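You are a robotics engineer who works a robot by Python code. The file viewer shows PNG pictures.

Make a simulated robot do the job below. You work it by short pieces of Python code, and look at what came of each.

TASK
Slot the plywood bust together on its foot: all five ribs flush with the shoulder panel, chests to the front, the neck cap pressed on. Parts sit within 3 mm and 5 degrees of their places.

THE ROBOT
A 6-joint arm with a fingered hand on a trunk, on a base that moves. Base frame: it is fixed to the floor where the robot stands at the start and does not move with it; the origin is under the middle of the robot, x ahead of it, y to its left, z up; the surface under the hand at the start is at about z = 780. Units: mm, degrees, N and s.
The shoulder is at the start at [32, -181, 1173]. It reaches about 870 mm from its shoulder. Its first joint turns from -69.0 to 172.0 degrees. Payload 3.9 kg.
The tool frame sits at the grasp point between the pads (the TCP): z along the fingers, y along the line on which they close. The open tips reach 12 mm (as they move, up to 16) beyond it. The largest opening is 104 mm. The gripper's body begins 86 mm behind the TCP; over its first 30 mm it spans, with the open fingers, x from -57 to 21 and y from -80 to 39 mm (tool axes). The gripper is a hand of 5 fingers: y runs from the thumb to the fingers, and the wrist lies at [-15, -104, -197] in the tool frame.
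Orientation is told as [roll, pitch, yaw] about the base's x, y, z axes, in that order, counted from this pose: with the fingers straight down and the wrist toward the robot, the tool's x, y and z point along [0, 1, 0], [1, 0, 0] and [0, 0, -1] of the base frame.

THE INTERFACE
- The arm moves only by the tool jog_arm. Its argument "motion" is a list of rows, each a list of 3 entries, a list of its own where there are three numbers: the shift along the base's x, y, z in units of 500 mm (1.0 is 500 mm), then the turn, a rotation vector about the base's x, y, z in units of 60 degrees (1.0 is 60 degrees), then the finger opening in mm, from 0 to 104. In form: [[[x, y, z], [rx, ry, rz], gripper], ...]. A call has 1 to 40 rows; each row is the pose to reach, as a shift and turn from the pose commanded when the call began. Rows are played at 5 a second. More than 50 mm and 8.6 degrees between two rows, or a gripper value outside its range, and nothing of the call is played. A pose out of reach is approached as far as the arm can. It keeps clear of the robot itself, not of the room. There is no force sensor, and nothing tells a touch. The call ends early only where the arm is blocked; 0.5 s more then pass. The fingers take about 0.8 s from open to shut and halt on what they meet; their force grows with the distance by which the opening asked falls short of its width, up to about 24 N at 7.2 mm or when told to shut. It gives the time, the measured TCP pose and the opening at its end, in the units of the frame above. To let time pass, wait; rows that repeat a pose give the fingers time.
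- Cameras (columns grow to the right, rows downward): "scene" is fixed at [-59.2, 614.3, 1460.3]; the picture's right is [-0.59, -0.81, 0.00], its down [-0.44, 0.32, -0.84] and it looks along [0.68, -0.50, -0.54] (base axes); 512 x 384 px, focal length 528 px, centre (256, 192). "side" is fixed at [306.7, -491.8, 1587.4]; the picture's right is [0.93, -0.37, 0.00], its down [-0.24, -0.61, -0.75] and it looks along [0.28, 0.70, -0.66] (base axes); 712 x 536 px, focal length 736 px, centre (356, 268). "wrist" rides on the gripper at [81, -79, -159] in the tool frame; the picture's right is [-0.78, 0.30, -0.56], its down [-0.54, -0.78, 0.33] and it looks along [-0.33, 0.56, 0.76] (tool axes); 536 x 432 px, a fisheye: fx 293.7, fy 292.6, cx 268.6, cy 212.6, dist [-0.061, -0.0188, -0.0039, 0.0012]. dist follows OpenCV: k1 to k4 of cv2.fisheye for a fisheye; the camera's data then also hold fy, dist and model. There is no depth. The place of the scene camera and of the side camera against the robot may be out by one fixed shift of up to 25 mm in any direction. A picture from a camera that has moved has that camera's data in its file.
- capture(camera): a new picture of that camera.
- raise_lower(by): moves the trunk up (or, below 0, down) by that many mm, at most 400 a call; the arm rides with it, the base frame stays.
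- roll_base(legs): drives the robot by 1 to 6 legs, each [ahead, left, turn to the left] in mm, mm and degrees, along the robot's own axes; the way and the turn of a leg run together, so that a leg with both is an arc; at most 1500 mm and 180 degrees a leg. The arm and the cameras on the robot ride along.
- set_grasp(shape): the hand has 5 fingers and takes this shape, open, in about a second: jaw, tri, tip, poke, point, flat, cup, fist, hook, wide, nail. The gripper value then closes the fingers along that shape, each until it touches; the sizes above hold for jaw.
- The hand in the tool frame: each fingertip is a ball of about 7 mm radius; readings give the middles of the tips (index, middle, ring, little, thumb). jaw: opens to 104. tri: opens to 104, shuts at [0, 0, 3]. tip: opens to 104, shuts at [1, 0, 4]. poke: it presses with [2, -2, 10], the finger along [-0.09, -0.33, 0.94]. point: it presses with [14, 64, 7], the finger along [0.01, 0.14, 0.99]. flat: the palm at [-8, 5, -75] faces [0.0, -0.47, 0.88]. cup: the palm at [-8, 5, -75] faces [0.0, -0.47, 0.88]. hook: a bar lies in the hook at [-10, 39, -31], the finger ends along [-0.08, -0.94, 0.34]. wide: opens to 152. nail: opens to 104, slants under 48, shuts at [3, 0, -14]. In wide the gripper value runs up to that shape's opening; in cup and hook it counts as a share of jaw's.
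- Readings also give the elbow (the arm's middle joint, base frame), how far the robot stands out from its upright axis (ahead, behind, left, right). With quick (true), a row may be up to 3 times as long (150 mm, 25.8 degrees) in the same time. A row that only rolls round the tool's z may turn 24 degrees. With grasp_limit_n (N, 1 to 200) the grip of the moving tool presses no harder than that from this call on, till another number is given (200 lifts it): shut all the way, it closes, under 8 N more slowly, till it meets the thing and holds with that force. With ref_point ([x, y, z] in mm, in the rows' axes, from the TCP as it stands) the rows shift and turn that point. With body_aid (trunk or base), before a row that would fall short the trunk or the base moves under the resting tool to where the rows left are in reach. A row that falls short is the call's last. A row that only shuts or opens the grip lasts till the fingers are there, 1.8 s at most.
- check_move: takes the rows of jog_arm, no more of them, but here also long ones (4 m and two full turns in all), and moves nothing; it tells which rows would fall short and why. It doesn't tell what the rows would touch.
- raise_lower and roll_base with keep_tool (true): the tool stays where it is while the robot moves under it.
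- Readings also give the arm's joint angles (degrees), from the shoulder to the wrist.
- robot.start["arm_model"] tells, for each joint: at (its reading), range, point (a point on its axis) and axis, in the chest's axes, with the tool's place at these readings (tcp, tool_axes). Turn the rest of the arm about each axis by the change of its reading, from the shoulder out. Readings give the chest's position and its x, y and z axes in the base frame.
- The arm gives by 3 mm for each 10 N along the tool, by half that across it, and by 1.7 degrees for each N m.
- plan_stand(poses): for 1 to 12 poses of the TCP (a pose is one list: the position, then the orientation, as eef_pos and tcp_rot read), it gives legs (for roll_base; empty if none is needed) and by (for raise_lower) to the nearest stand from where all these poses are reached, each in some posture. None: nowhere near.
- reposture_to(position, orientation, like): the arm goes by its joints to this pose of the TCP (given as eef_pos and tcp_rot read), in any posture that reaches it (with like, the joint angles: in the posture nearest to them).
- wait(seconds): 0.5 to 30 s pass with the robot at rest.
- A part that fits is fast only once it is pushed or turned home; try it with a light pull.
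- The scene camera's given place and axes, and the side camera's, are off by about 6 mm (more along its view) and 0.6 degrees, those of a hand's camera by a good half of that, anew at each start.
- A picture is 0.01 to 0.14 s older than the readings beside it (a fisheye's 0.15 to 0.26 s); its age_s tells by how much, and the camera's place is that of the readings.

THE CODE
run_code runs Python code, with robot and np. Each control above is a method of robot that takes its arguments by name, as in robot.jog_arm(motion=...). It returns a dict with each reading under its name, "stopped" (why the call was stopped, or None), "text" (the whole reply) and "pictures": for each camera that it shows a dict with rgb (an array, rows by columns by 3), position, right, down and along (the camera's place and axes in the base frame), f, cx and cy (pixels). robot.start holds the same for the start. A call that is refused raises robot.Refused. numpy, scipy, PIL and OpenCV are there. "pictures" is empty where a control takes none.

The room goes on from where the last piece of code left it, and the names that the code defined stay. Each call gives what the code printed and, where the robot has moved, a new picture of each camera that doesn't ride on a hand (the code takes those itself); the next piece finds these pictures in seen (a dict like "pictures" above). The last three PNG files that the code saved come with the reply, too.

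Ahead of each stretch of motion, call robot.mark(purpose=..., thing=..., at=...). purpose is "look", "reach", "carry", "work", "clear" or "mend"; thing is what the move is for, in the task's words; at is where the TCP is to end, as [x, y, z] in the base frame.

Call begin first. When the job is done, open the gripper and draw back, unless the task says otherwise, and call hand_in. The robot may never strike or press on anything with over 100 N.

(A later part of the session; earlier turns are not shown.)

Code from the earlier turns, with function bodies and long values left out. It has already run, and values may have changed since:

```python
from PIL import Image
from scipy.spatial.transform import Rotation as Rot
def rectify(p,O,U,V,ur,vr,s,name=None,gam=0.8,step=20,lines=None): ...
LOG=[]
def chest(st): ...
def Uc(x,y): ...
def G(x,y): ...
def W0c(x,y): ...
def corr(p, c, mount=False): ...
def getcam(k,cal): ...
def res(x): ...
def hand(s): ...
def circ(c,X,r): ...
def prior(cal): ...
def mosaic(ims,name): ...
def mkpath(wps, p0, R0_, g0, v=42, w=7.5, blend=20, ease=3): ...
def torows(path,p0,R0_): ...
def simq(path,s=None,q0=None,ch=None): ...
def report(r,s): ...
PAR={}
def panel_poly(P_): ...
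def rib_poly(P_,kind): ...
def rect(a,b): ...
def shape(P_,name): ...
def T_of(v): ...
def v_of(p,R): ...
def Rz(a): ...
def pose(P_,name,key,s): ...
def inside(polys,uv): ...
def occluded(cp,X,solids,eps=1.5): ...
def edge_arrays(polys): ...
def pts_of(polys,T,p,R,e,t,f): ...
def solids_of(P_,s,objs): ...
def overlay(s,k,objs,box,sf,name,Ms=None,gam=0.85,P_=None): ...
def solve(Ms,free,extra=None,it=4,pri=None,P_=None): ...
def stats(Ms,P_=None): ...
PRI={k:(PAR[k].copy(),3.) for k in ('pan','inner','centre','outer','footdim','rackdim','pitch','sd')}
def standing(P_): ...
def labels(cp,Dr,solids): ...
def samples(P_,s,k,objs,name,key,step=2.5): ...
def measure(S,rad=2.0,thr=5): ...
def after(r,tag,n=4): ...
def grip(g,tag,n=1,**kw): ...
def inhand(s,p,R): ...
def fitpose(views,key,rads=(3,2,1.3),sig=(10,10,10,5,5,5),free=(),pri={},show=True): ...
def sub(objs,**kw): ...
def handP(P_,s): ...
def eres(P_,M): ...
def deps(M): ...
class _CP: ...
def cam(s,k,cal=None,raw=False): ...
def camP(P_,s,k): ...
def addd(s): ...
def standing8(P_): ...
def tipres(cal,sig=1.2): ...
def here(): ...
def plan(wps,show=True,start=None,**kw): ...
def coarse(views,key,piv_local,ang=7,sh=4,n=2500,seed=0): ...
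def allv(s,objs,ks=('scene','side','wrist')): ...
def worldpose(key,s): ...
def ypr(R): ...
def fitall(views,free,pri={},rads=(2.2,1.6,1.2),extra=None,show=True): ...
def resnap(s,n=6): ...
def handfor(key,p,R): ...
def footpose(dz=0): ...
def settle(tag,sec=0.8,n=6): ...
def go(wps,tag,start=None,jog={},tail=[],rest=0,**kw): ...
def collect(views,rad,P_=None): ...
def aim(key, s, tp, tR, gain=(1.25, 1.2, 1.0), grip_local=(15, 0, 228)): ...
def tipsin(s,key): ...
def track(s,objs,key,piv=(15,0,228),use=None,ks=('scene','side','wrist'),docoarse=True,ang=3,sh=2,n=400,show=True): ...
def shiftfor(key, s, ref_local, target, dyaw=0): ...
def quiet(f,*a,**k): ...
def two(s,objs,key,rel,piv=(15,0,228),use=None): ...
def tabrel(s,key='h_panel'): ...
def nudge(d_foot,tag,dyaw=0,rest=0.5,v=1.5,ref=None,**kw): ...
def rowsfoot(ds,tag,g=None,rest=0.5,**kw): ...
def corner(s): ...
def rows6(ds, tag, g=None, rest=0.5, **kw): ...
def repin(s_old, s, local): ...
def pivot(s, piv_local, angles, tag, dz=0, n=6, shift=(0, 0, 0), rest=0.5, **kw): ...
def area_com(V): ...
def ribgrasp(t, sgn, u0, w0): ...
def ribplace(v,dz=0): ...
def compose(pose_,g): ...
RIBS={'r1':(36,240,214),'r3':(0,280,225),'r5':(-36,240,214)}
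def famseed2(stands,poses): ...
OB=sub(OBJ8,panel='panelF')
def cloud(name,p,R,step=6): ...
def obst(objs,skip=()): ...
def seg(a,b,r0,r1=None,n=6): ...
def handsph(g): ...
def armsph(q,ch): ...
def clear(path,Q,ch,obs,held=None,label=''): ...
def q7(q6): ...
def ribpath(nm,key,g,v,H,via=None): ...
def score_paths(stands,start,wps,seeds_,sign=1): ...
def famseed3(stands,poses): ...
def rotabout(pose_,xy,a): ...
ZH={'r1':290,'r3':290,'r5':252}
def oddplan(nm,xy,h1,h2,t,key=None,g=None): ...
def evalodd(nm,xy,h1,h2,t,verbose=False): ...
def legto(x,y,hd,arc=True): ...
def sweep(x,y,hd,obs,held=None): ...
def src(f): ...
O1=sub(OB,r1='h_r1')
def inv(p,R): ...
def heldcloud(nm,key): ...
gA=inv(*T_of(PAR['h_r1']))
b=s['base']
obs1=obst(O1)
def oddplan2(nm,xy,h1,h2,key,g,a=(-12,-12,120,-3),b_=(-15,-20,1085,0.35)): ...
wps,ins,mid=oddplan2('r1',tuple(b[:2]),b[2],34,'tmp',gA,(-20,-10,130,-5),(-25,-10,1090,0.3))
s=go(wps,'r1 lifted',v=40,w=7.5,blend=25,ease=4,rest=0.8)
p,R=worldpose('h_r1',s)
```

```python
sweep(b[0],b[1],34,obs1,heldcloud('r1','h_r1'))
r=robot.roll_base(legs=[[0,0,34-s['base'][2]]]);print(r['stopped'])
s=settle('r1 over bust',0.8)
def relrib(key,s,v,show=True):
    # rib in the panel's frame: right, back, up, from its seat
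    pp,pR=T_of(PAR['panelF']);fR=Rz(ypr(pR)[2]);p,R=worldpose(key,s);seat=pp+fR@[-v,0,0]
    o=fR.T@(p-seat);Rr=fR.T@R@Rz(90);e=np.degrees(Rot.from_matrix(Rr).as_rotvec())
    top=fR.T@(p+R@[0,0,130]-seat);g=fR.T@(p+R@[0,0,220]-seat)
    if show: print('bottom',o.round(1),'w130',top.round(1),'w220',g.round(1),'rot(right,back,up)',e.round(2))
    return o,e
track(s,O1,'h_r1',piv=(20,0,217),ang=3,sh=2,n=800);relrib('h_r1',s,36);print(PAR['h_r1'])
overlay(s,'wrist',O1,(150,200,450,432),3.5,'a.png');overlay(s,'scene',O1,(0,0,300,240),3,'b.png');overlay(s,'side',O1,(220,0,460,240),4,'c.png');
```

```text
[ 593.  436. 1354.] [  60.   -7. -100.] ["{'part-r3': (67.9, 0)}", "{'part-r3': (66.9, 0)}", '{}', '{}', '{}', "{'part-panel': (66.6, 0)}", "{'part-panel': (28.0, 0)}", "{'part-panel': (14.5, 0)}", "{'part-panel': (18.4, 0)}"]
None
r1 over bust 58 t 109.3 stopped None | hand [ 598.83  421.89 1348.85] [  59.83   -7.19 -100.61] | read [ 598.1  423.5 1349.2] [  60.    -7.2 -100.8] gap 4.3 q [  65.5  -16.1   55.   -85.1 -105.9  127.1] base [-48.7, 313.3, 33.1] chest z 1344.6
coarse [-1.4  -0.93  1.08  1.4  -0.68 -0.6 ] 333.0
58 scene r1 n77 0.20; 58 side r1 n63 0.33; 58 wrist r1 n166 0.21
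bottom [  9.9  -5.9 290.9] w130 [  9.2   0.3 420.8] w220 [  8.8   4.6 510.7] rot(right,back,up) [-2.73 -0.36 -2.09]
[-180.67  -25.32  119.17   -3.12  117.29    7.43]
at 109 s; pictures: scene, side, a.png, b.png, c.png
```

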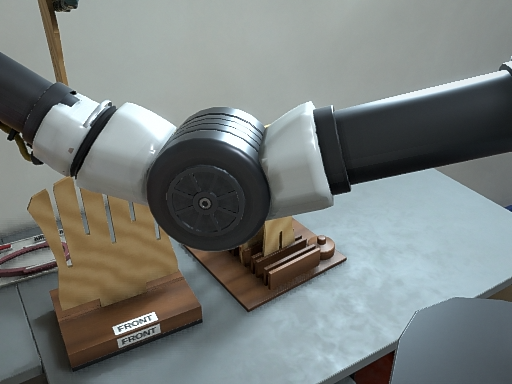

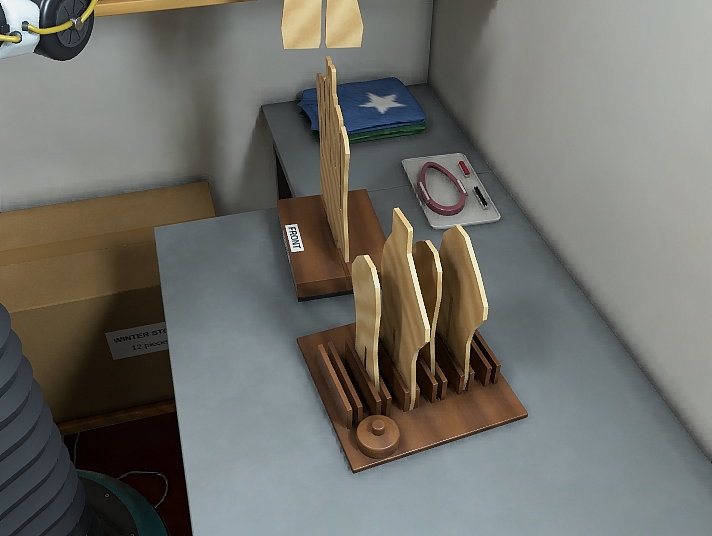

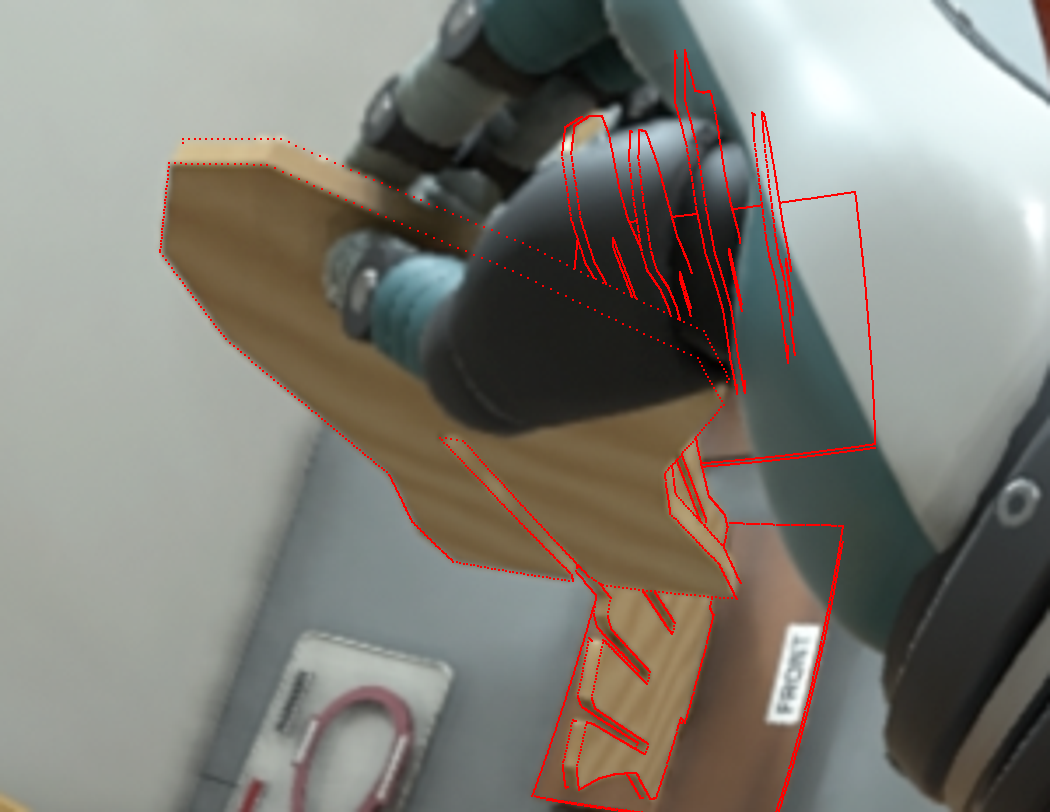

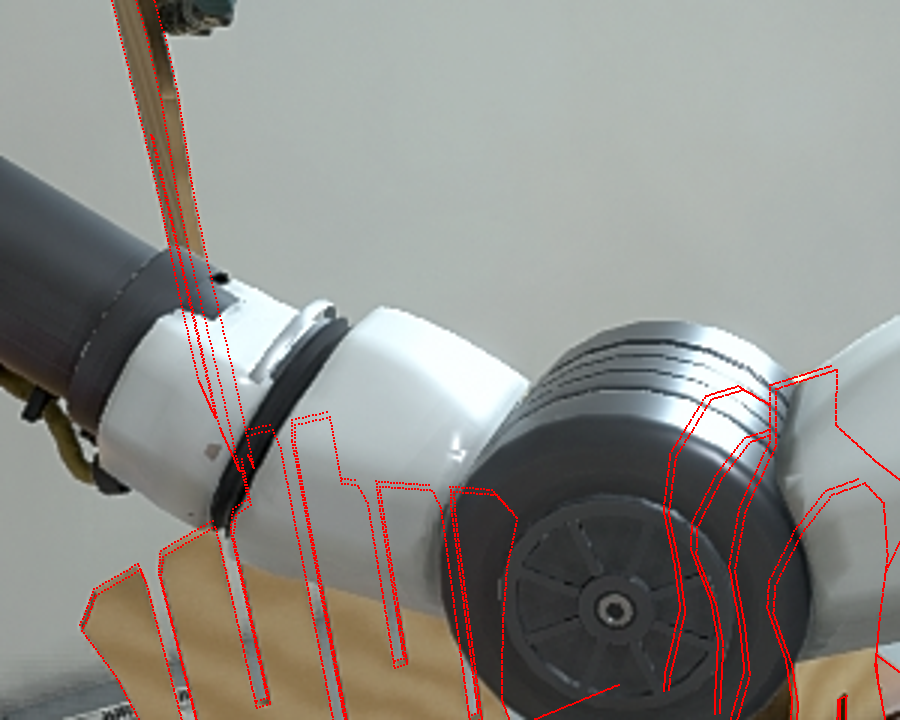

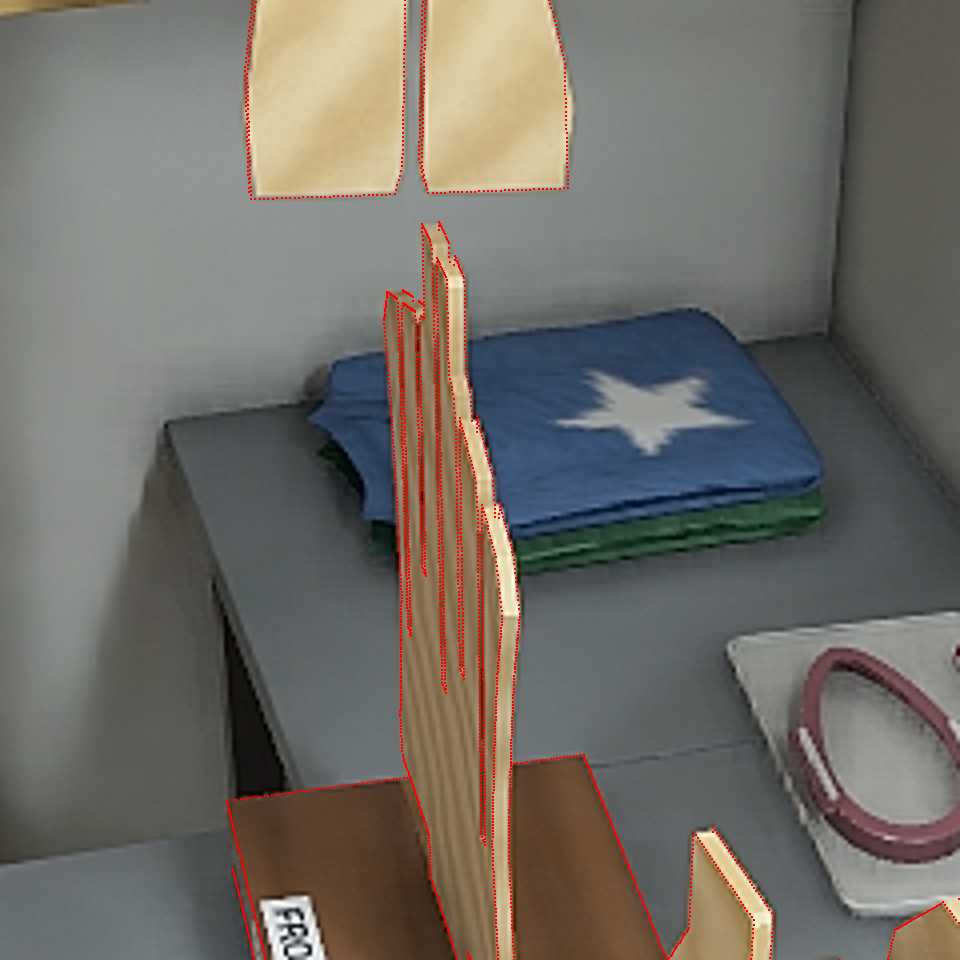

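```python
def seat(v,dz=0,off=(0,0)):
    pp,pR=T_of(PAR['panelF']);fR=Rz(ypr(pR)[2]);return pp+fR@[-v+off[0],off[1],dz],fR@Rz(-90)
def ribaim(key,s,v,dz,off=(0,0),gain=(1.2,1.1,1.0),gl=(20,0,217)): return aim(key,s,*seat(v,dz,off),gain=gain,grip_local=gl)
a1=ribaim('h_r1',s,36,275);a2=ribaim('h_r1',s,36,249)
s=go([a1+(0,),a2+(0,)],'r1 above slot',v=14,w=2,blend=8,ease=2,rest=1.0)
KS=('scene','side','wrist')
track(s,O1,'h_r1',piv=(20,0,217),ang=2,sh=2,n=500);relrib('h_r1',s,36);print(PAR['h_r1'])
quiet(track,s,O1,'h_r1',(20,0,217),None,['wrist'],False);relrib('h_r1',s,36)
quiet(track,s,O1,'h_r1',(20,0,217),None,KS,False)
overlay(s,'wrist',O1,(240,290,400,432),6,'a.png');overlay(s,'scene',O1,(0,0,200,240),4,'b.png');overlay(s,'side',O1,(260,0,400,140),7,'c.png');
```

```text
rows 5 ik ok True margin [105.   6.  53.  78.  10.  40.] max step 2.0 end [  58.  -17.   58.  -86. -101.  132.]
r1 above slot 59 t 111.6 stopped None | hand [ 594.99  431.05 1306.81] [ 62.96  -6.6  -98.97] | read [ 593.7  431.1 1306.4] [ 62.9  -6.5 -99.2] gap 4.4 q [  57.8  -17.5   59.4  -87.2 -101.3  131.8] base [-48.7, 313.3, 33.1] chest z 1344.6
coarse [ 0.31  0.1  -0.13  0.21 -0.16  0.15] 335.0
59 scene r1 n85 0.17; 59 side r1 n67 0.40; 59 wrist r1 n161 0.15
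bottom [ -0.4   1.3 248.8] w130 [  0.4   1.1 378.8] w220 [  0.9   0.9 468.8] rot(right,back,up) [0.1  0.32 0.76]
[-181.11  -25.84  119.25   -2.34  117.05    8.14]
bottom [ -0.    2.  247.3] w130 [  0.5   1.6 377.3] w220 [  0.9   1.3 467.3] rot(right,back,up) [0.18 0.23 0.76]
at 112 s; pictures: scene, side, a.png, b.png, c.png
```

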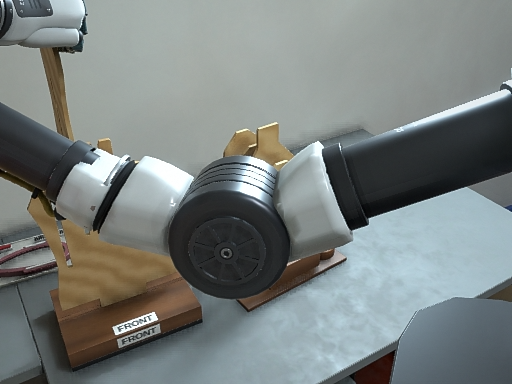

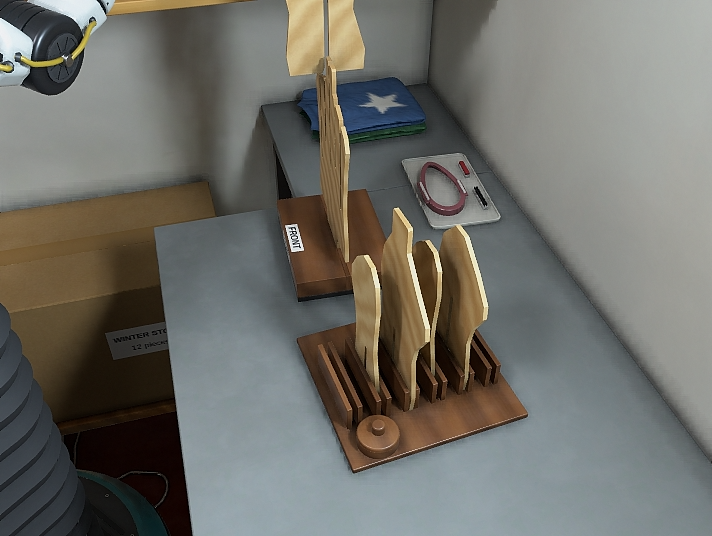

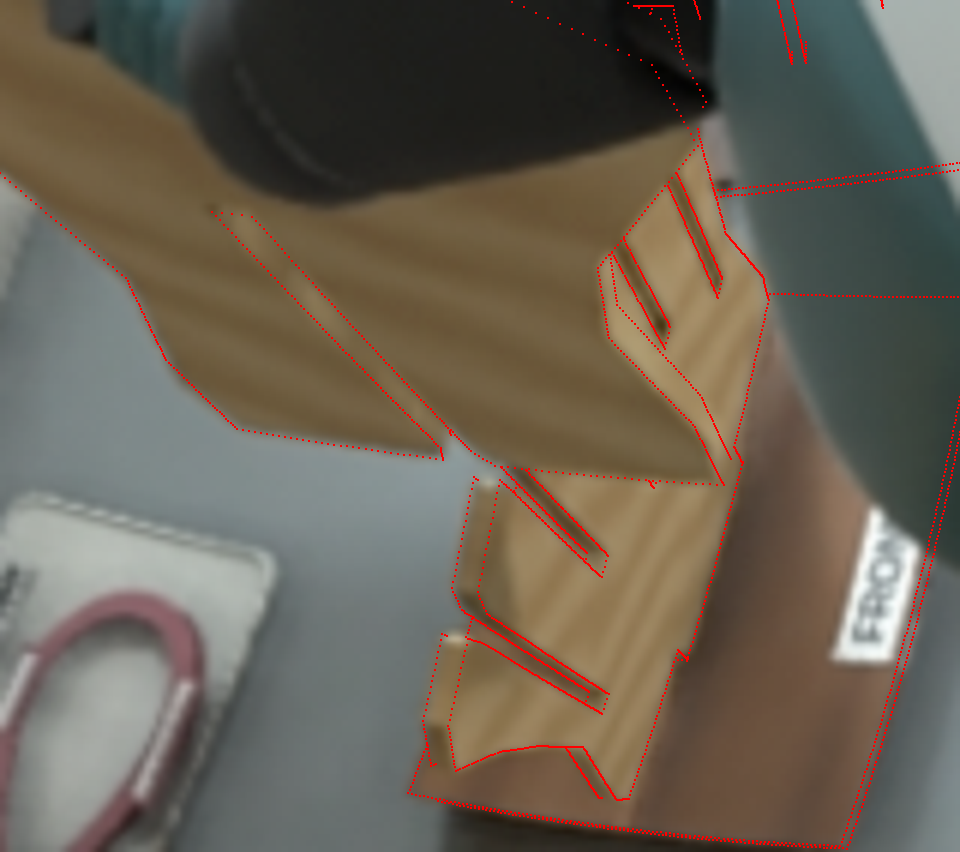

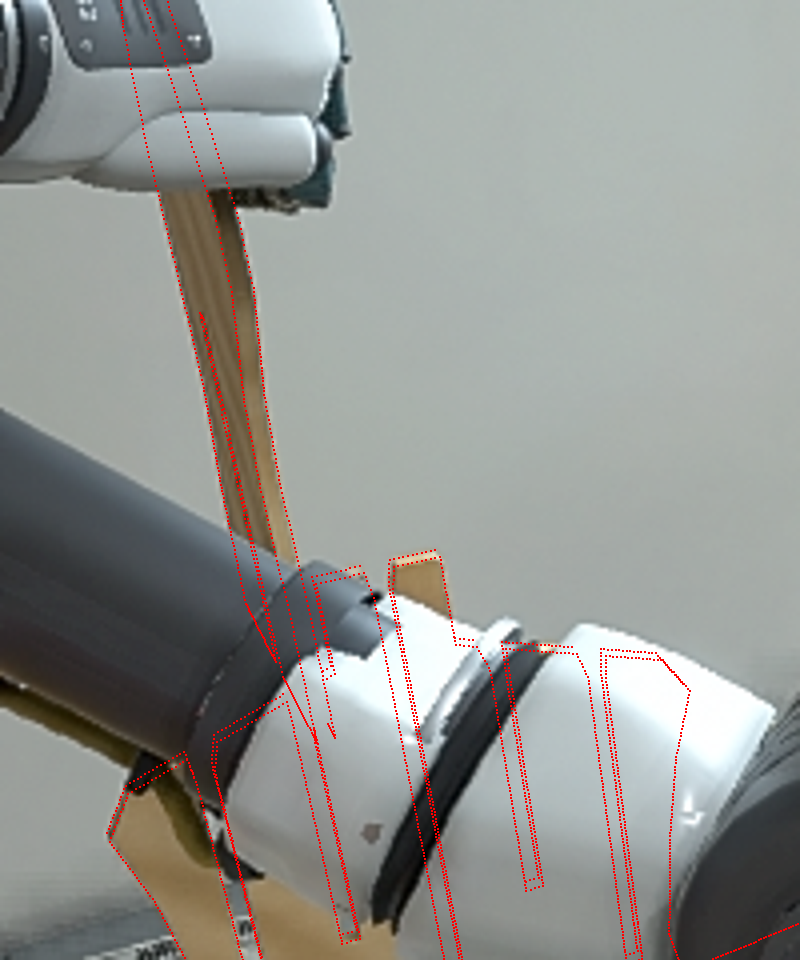

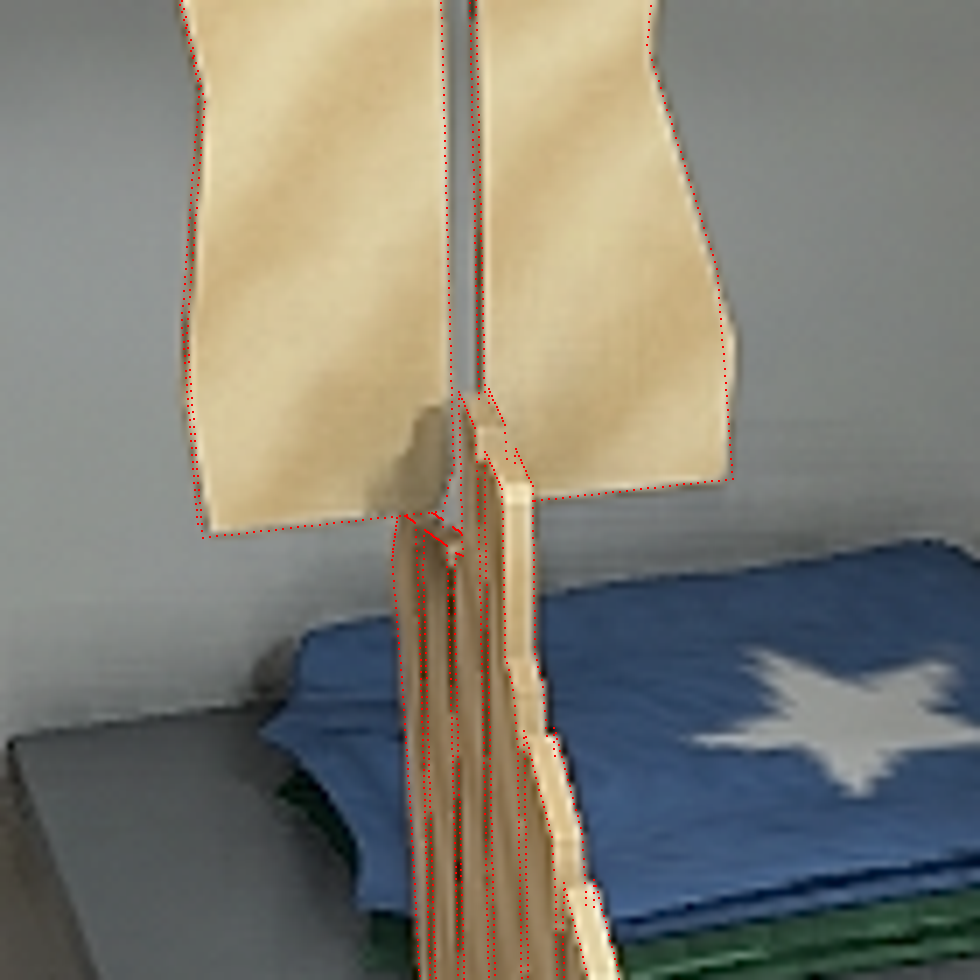

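```python
a1=ribaim('h_r1',s,36,232,gain=(1,1,0.7));a2=ribaim('h_r1',s,36,140,gain=(1,1,0.7))
s=go([a1+(0,),a2+(0,)],'r1 in slot 140',v=14,w=2,blend=4,ease=3,rest=0.6)
track(s,O1,'h_r1',piv=(20,0,217),ang=2,sh=2,n=500);relrib('h_r1',s,36);print(PAR['h_r1'])
quiet(track,s,O1,'h_r1',(20,0,217),None,['wrist'],False);relrib('h_r1',s,36)
quiet(track,s,O1,'h_r1',(20,0,217),None,KS,False)
overlay(s,'wrist',O1,(180,220,420,432),4,'a.png');overlay(s,'scene',O1,(0,0,200,300),3,'b.png');overlay(s,'side',O1,(250,0,410,180),5.5,'c.png');
```

```text
rows 10 ik ok True margin [112.   6.  53.  77.  14.  27.] max step 2.0 end [ 48. -17.  55. -86. -98. 145.]
r1 in slot 140 60 t 115.1 stopped None | hand [ 594.57  432.2  1196.88] [ 62.56  -6.96 -99.42] | read [ 592.8  433.  1197.2] [ 62.7  -7.  -99.4] gap 4.3 q [ 47.9 -17.4  56.  -86.7 -98.7 144.1] base [-48.7, 313.3, 33.1] chest z 1344.6
coarse [-0.23  0.09 -0.23  1.06 -0.18 -0.53] 281.0
60 scene r1 n59 0.13; 60 side r1 n97 0.38; 60 wrist r1 n136 0.17
bottom [  0.3  -0.  138.2] w130 [ -0.2   0.1 268.2] w220 [ -0.6   0.2 358.2] rot(right,back,up) [-0.07 -0.23  0.54]
[-180.65  -25.18  120.44   -2.03  117.33    8.13]
bottom [  0.3   0.3 137.8] w130 [ -0.3   0.2 267.8] w220 [ -0.7   0.2 357.8] rot(right,back,up) [ 0.02 -0.28  0.54]
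at 115 s; pictures: scene, side, a.png, b.png, c.png
```

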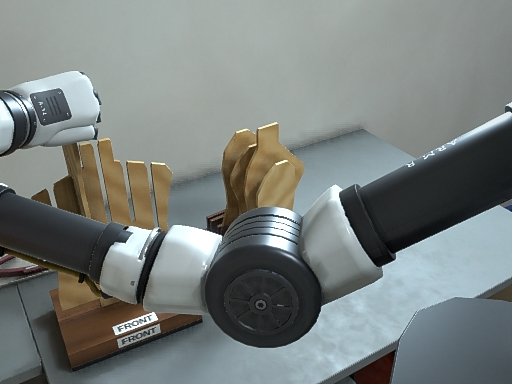

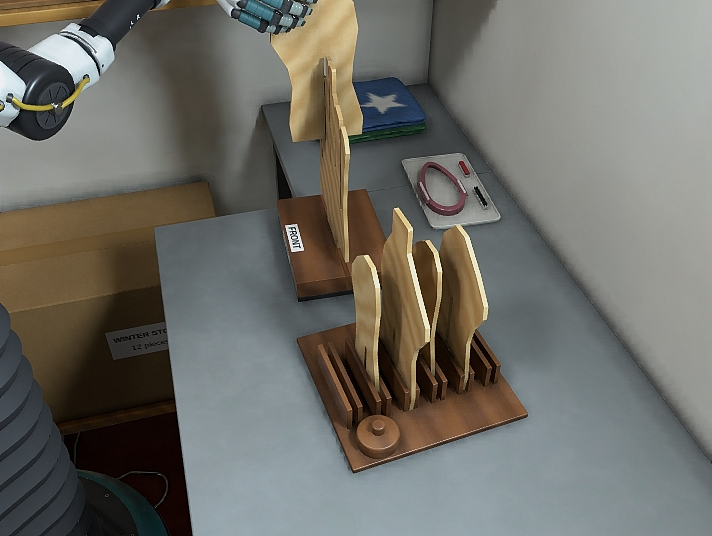

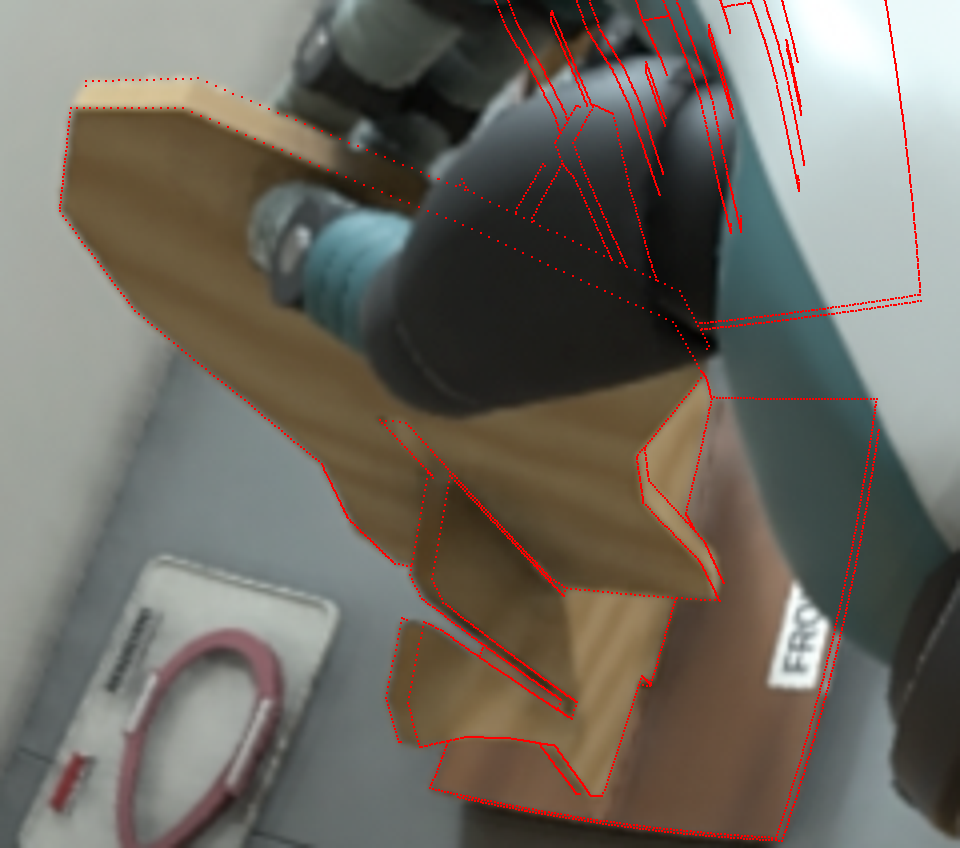

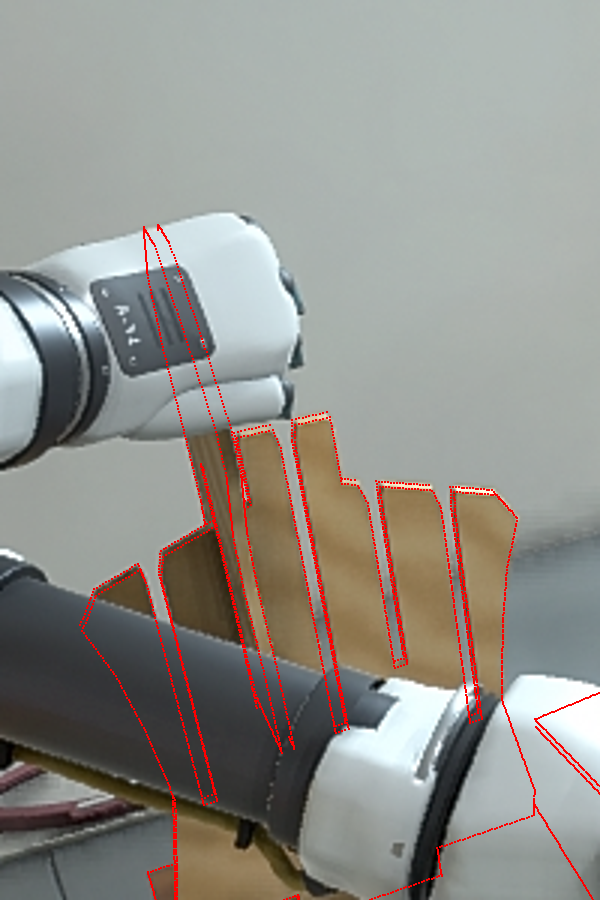

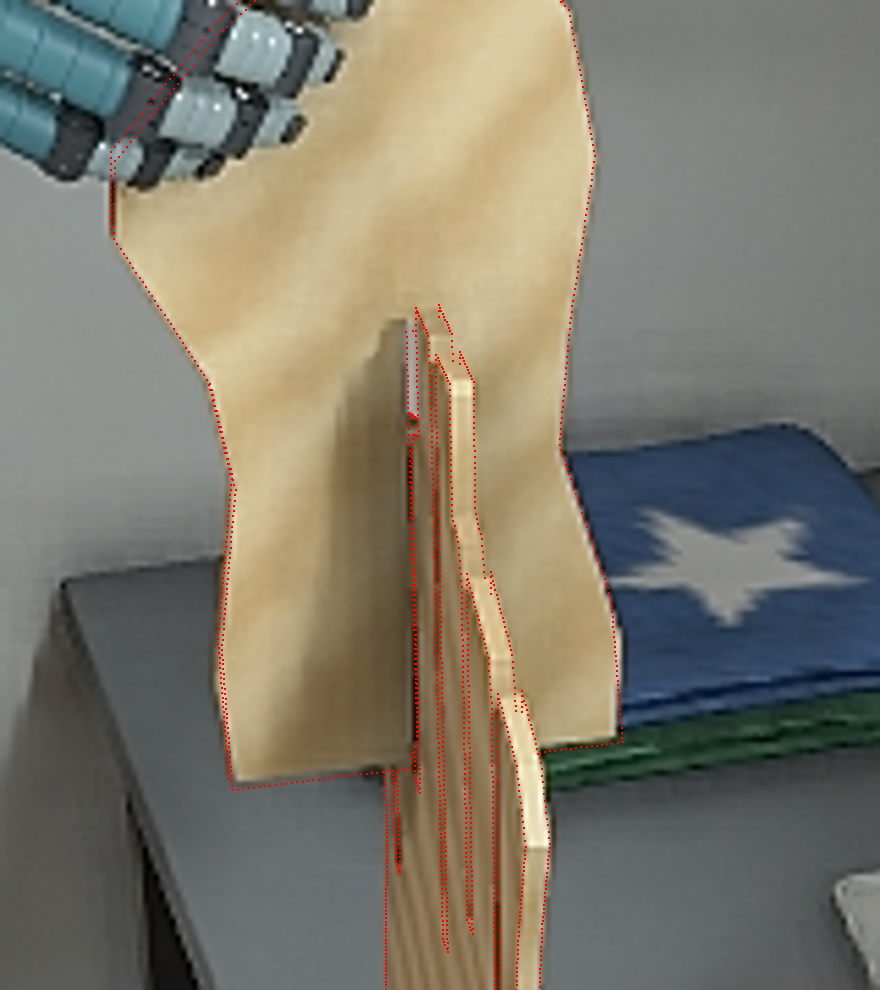

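```python
a1=ribaim('h_r1',s,36,100,gain=(1,1,0.7));a2=ribaim('h_r1',s,36,0,gain=(1,1,0.7))
path,rows=plan([a1+(0,),a2+(0,)],v=14,w=2,blend=4,ease=3);clear(path,simq(path),s['ch'],obs1)
s=go([a1+(0,),a2+(0,)],'r1 seated?',v=14,w=2,blend=4,ease=3,rest=0.5)
track(s,O1,'h_r1',piv=(20,0,217),ang=2,sh=3,n=600);relrib('h_r1',s,36);print(PAR['h_r1']);print(tipsin(s,'h_r1').round(1))
overlay(s,'wrist',O1,(180,220,420,432),4,'a.png');overlay(s,'scene',O1,(0,100,250,380),3,'b.png');overlay(s,'side',O1,(240,40,420,290),4,'c.png');
```

```text
rows 12 ik ok True margin [109.   6.  37.  78.  17.   6.] max step 2.0 end [ 43. -15.  39. -83. -94. 166.]
 {'hand-panel': (8.5, 10)}
rows 12 ik ok True margin [109.   6.  37.  78.  17.   6.] max step 2.0 end [ 43. -15.  39. -83. -94. 166.]
JOG: time: 116.4
eef_pos: [593.6, 432.0, 1189.0]
tcp_rot: [64.1, -5.0, -100.2]
finger_gap: 4.3
shape: jaw
fingertips: [[6.1, 7.9, 4.0], [-9.6, 9.0, 3.9], [-28.0, 6.9, 1.4], [-43.2, 7.3, -11.8], [1.9, -8.2, 1.9]]
joint angles: [47.6, -17.2, 0.0, 54.7, -86.1, -98.3, 148.1]
elbow: [213.8, 389.0, 1155.2]
joints allow a turn about the tool's z of: [30.0, -10.0]
trunk travel left (down, up): [-449.0, 8.0]
robot x, y, heading: [-49.0, 313.0, 33.1]
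stands out: [626.0, 309.0, 291.0, 286.0]
chest position: [-77.1, 293.1, 1343.5]
chest axes: [[0.8379, 0.5458, 0.0003], [-0.5458, 0.8379, 0.0025], [0.0011, -0.0022, 1.0]]
stopped in row 5: the arm was blocked; the commanded pose is now the measured one
r1 seated? 61 t 117.0 stopped None | hand [ 596.12  430.11 1190.07] [  64.1    -4.97 -100.15] | read [ 594.1  432.7 1188.6] [  64.    -5.  -100.2] gap 4.3 q [ 47.6 -17.2  54.7 -86.1 -98.3 148.1] base [-48.8, 313.2, 33.1] chest z 1343.9
coarse [-0.21 -1.13 -0.45  0.68 -0.25 -0.93] 296.0
61 scene r1 n51 0.21; 61 side r1 n88 0.31; 61 wrist r1 n140 0.24
bottom [ -3.7   2.2 129.8] w130 [ -1.    1.5 259.8] w220 [  0.9   1.  349.8] rot(right,back,up) [ 0.29  1.21 -0.47]
[-182.95  -23.29  117.05   -2.16  116.2     7.36]
[[ 18.    6.8 221.6]
 [ 25.1   9.2 207.8]
 [ 35.5   8.4 192.3]
 [ 54.    9.1 184.6]
 [ 21.3  -9.  217.1]]
at 117 s; pictures: scene, side, a.png, b.png, c.png
```

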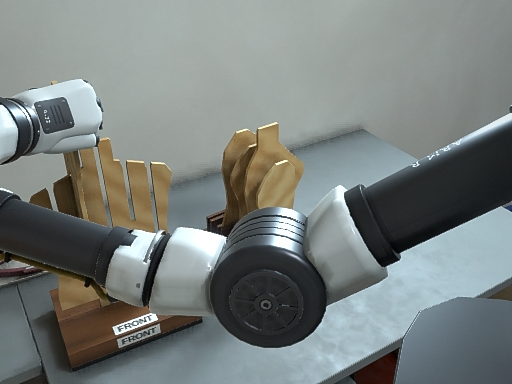

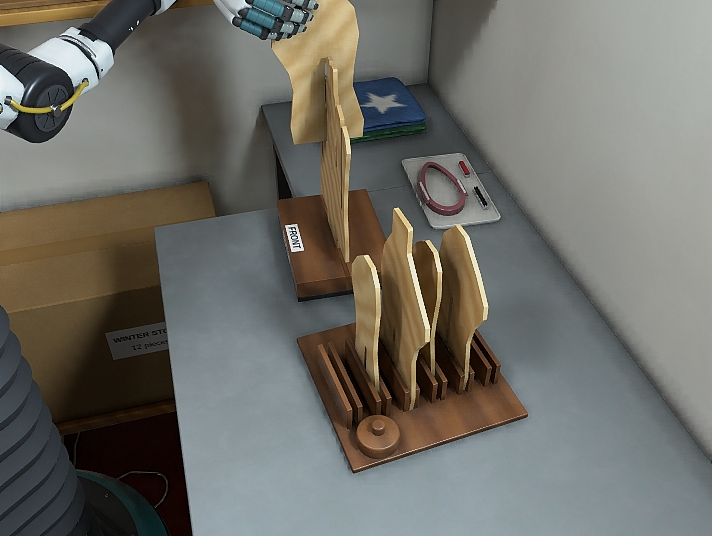

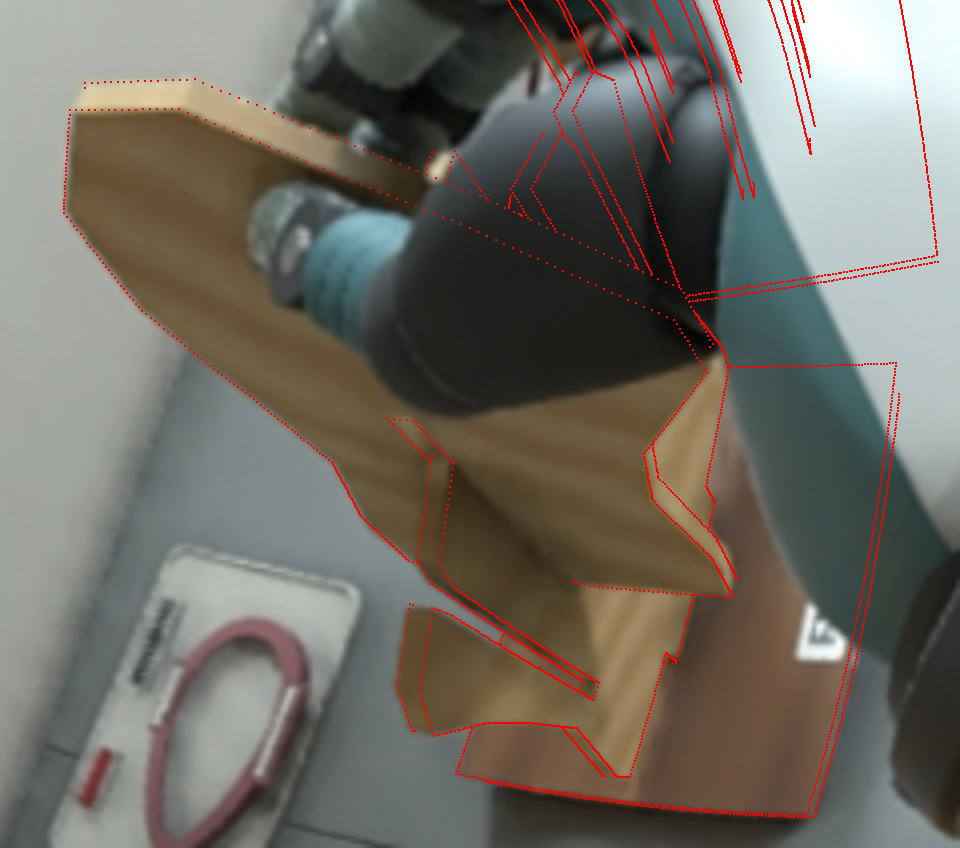

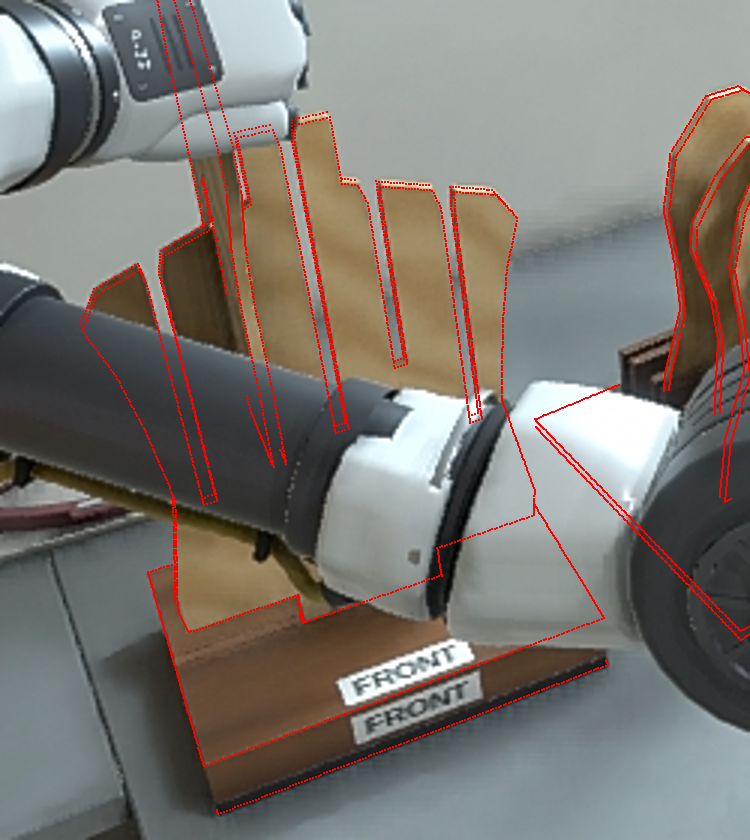

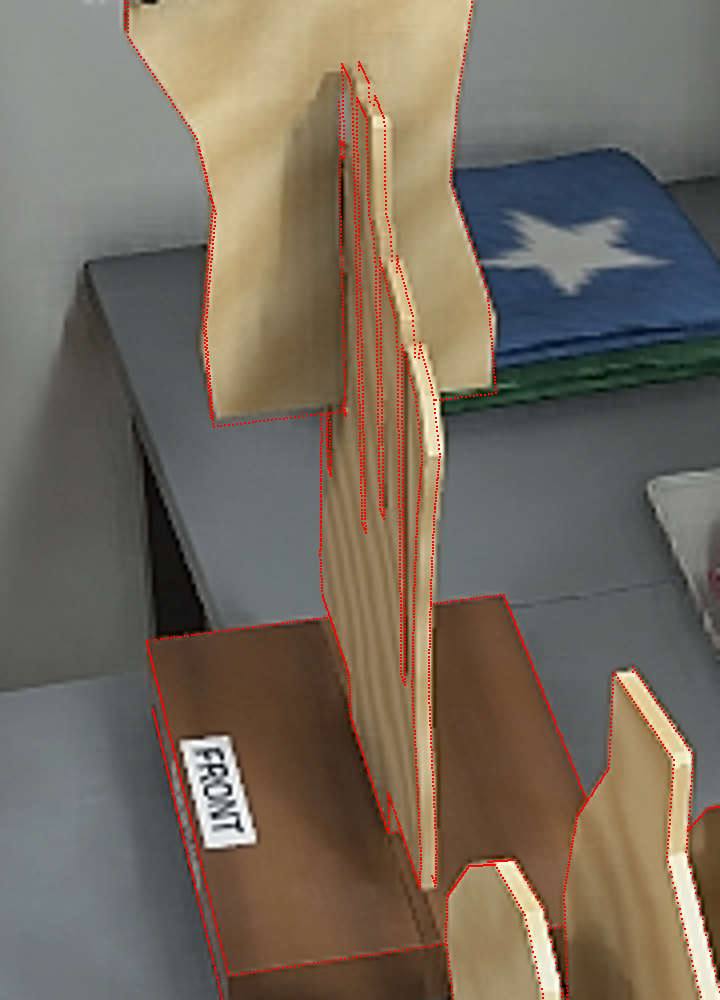

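```python
def zoom(s,k,box,sf,gam=0.8):
    a=(255*(s[k]['rgb']/255.)**gam).astype(np.uint8);im=Image.fromarray(a).crop(box);return im.resize((int(im.width*sf),int(im.height*sf)),Image.LANCZOS)
p,R=worldpose('h_r157',LOG[57]) if False else (None,None)
s57=LOG[57];hp,hR=handP(PAR,s57);ip,iR=T_of(PAR['h_r157']);p=hp+hR@ip;R=hR@iR
rectify(cam(s57,'side'),p-3*R[:,1]*np.sign(R[:,1]@(p-cam(s57,'side')['position'])),R[:,0],R[:,2],(-30,30),(-10,50),14,'a.png',step=5,lines=[[(-5.9,0),(-3.4,10),(-3.4,50)],[(5.9,0),(3.4,10),(3.4,50)]])
mosaic([zoom(LOG[60],'side',(280,40,380,160),6),zoom(LOG[61],'side',(280,40,380,160),6)],'b.png')
mosaic([zoom(LOG[60],'wrist',(260,310,380,420),5,0.6),zoom(LOG[61],'wrist',(260,310,380,420),5,0.6)],'c.png')
```

```text
at 117 s; pictures: a.png, b.png, c.png
```

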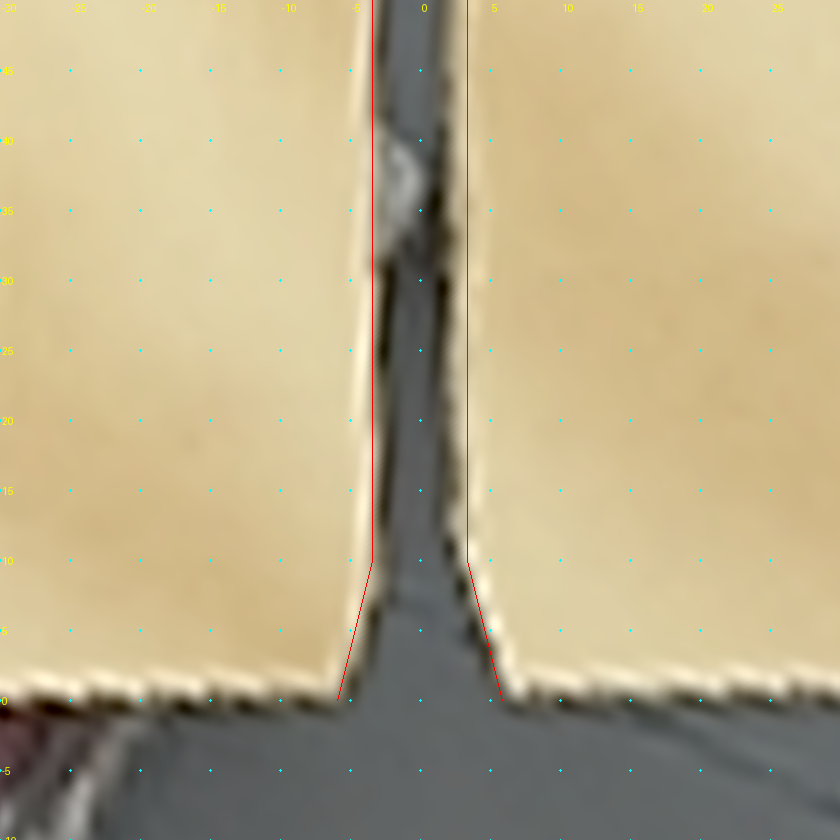

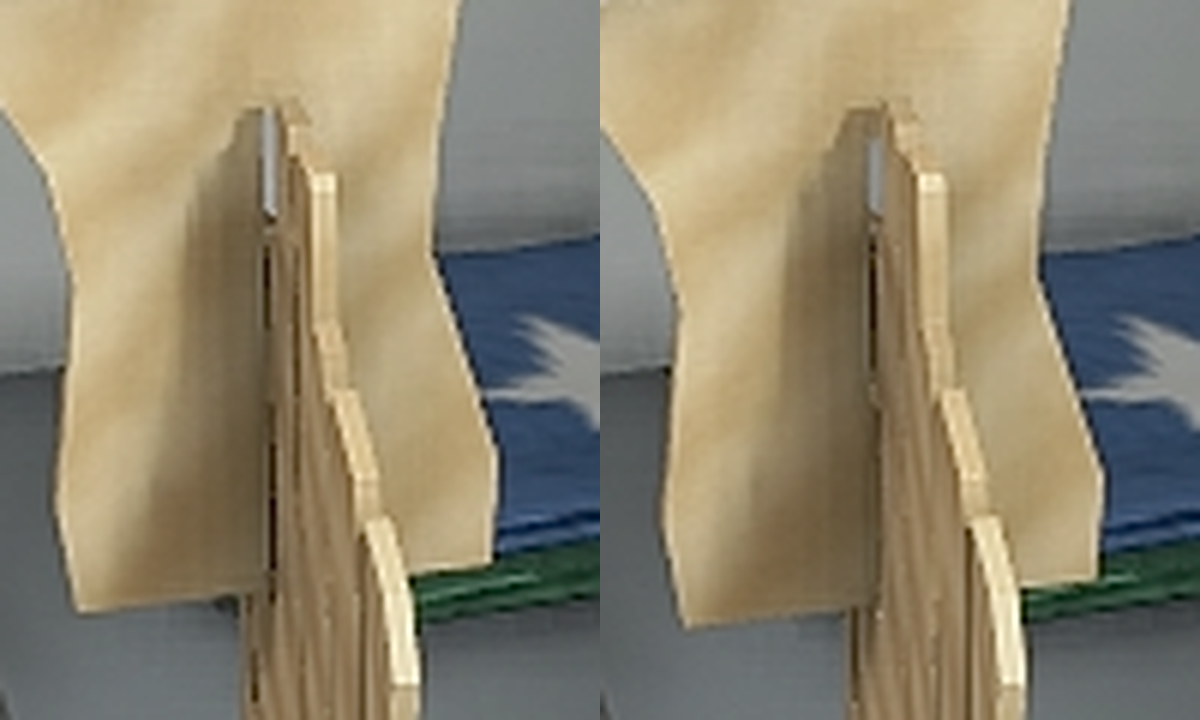

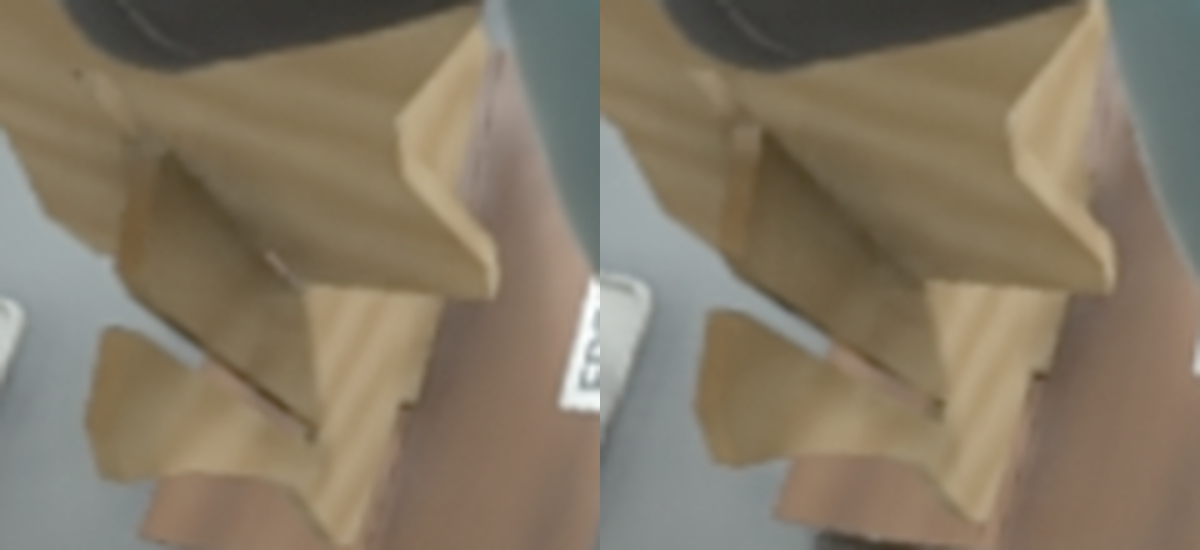

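```python
import copy
PARbak=copy.deepcopy(PAR)
PAR['panelG']=PAR['panelF'].copy();PRI['panelG']=(PAR['panelF'].copy(),[.5,.5,.5,1,1,1])
PAR['footG']=PAR['foot'].copy()
views=[];free=[]
for i in (56,57,58,59,60,61):
    si=LOG[i];o=sub(OB,r1='h_r1%d'%i)
    if i==61: o=sub(o,panel='panelG')
    free+=['h_r1%d'%i,'d_%d'%i]
    for k in ('side','wrist')+(('scene',) if i==56 else ()): views.append((si,k,o))
PRI['mouth']=(np.array([2.5,10.]),[1,3]);
pri={'inner':(PAR['inner'].copy(),0.8)}
Ms,sv=fitall(views,free+['panelG','inner','mouth'],pri)
print((PAR['inner']-PARbak['inner']).round(1).tolist(),PAR['mouth'],PAR['panelG'],sv['panelG'])
for i in (58,59,60,61): relrib('h_r1%d'%i,LOG[i],36)
```

```text
56 side foot n120 0.35; 56 side rack n92 0.13; 56 side panel n147 0.23; 56 side r1 n64 0.16; 56 side r2 n30 0.27; 56 side r3 n145 0.15; 56 side r4 n76 0.25; 56 side r5 n133 0.12; 56 wrist foot n84 0.39; 56 wrist panel n143 0.21; 56 wrist r1 n147 0.16; 56 wrist r2 n27 0.27; 56 wrist r3 n114 0.29; 56 wrist r4 n27 0.20; 56 wrist r5 n59 0.52; 56 scene foot n97 0.19; 56 scene rack n72 0.12; 56 scene panel n295 0.24; 56 scene r1 n98 0.18; 56 scene r2 n41 0.28; 56 scene r3 n65 0.22; 56 scene r4 n28 0.26; 56 scene r5 n28 0.14; 57 side foot n121 0.24; 57 side rack n107 0.11; 57 side panel n135 0.23; 57 side r1 n132 0.39; 57 side r2 n95 0.27; 57 side r3 n158 0.18; 57 side r4 n76 0.25; 57 side r5 n131 0.12; 57 wrist r1 n160 0.20; 57 wrist r2 n3 0.04; 57 wrist r3 n29 0.14; 57 wrist r4 n15 0.17; 57 wrist r5 n20 0.14; 58 side foot n133 0.33; 58 side rack n107 0.12; 58 side panel n146 0.23; 58 side r1 n61 0.25; 58 side r2 n95 0.26; 58 side r3 n156 0.18; 58 side r4 n76 0.25; 58 side r5 n133 0.12; 58 wrist foot n31 0.39; 58 wrist panel n45 0.23; 58 wrist r1 n165 0.20; 59 side foot n131 0.31; 59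 side rack n107 0.13; 59 side panel n141 0.23; 59 side r1 n71 0.33; 59 side r2 n95 0.28; 59 side r3 n158 0.18; 59 side r4 n76 0.24; 59 side r5 n135 0.12; 59 wrist foot n17 0.24; 59 wrist panel n62 0.24; 59 wrist r1 n165 0.18; 60 side foot n132 0.31; 60 side rack n107 0.12; 60 side panel n143 0.23; 60 side r1 n101 0.38; 60 side r2 n95 0.26; 60 side r3 n158 0.18; 60 side r4 n76 0.25; 60 side r5 n134 0.12; 60 wrist foot n13 0.27; 60 wrist panel n70 0.26; 60 wrist r1 n137 0.20; 60 wrist r3 n5 0.50; 60 wrist r5 n3 0.80; 61 side foot n132 0.31; 61 side rack n107 0.12; 61 side panel n141 0.23; 61 side r1 n96 0.34; 61 side r2 n95 0.26; 61 side r3 n159 0.18; 61 side r4 n76 0.25; 61 side r5 n134 0.12; 61 wrist foot n15 0.26; 61 wrist panel n77 0.20; 61 wrist r1 n151 0.24; 61 wrist r3 n13 0.28; 61 wrist r5 n7 0.43
[-0.1, 0.0, 0.4, -1.1, -0.1, -0.1, 0.1, 0.1, -0.3, -0.7, 0.0, -0.0, 0.1, -0.2, -0.1, -0.2, 0.3, -0.5, 0.0, -0.1, -0.4, -0.4, -0.5, -0.1, -0.0, -0.8, -0.1, -0.9, -0.3, 0.0] [2.38 9.78] [612.98 392.28 841.46  -0.27   0.37 -97.95] [0.16 0.38 0.35 0.11 0.08 0.06]
bottom [  9.9  -5.8 291. ] w130 [  9.    0.2 420.8] w220 [  8.3   4.3 510.8] rot(right,back,up) [-2.62 -0.47 -2.31]
bottom [ -0.5   1.3 248.9] w130 [  0.1   1.1 378.9] w220 [  0.5   1.  468.9] rot(right,back,up) [0.08 0.25 0.53]
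bottom [ -0.   -0.1 139.2] w130 [ -0.5  -0.1 269.2] w220 [ -0.9  -0.1 359.2] rot(right,back,up) [-0.   -0.23  0.29]
bottom [ -3.8   2.1 131.6] w130 [ -1.1   1.2 261.6] w220 [  0.7   0.7 351.6] rot(right,back,up) [ 0.36  1.19 -0.66]
at 117 s; pictures: none, as the robot has not moved
```

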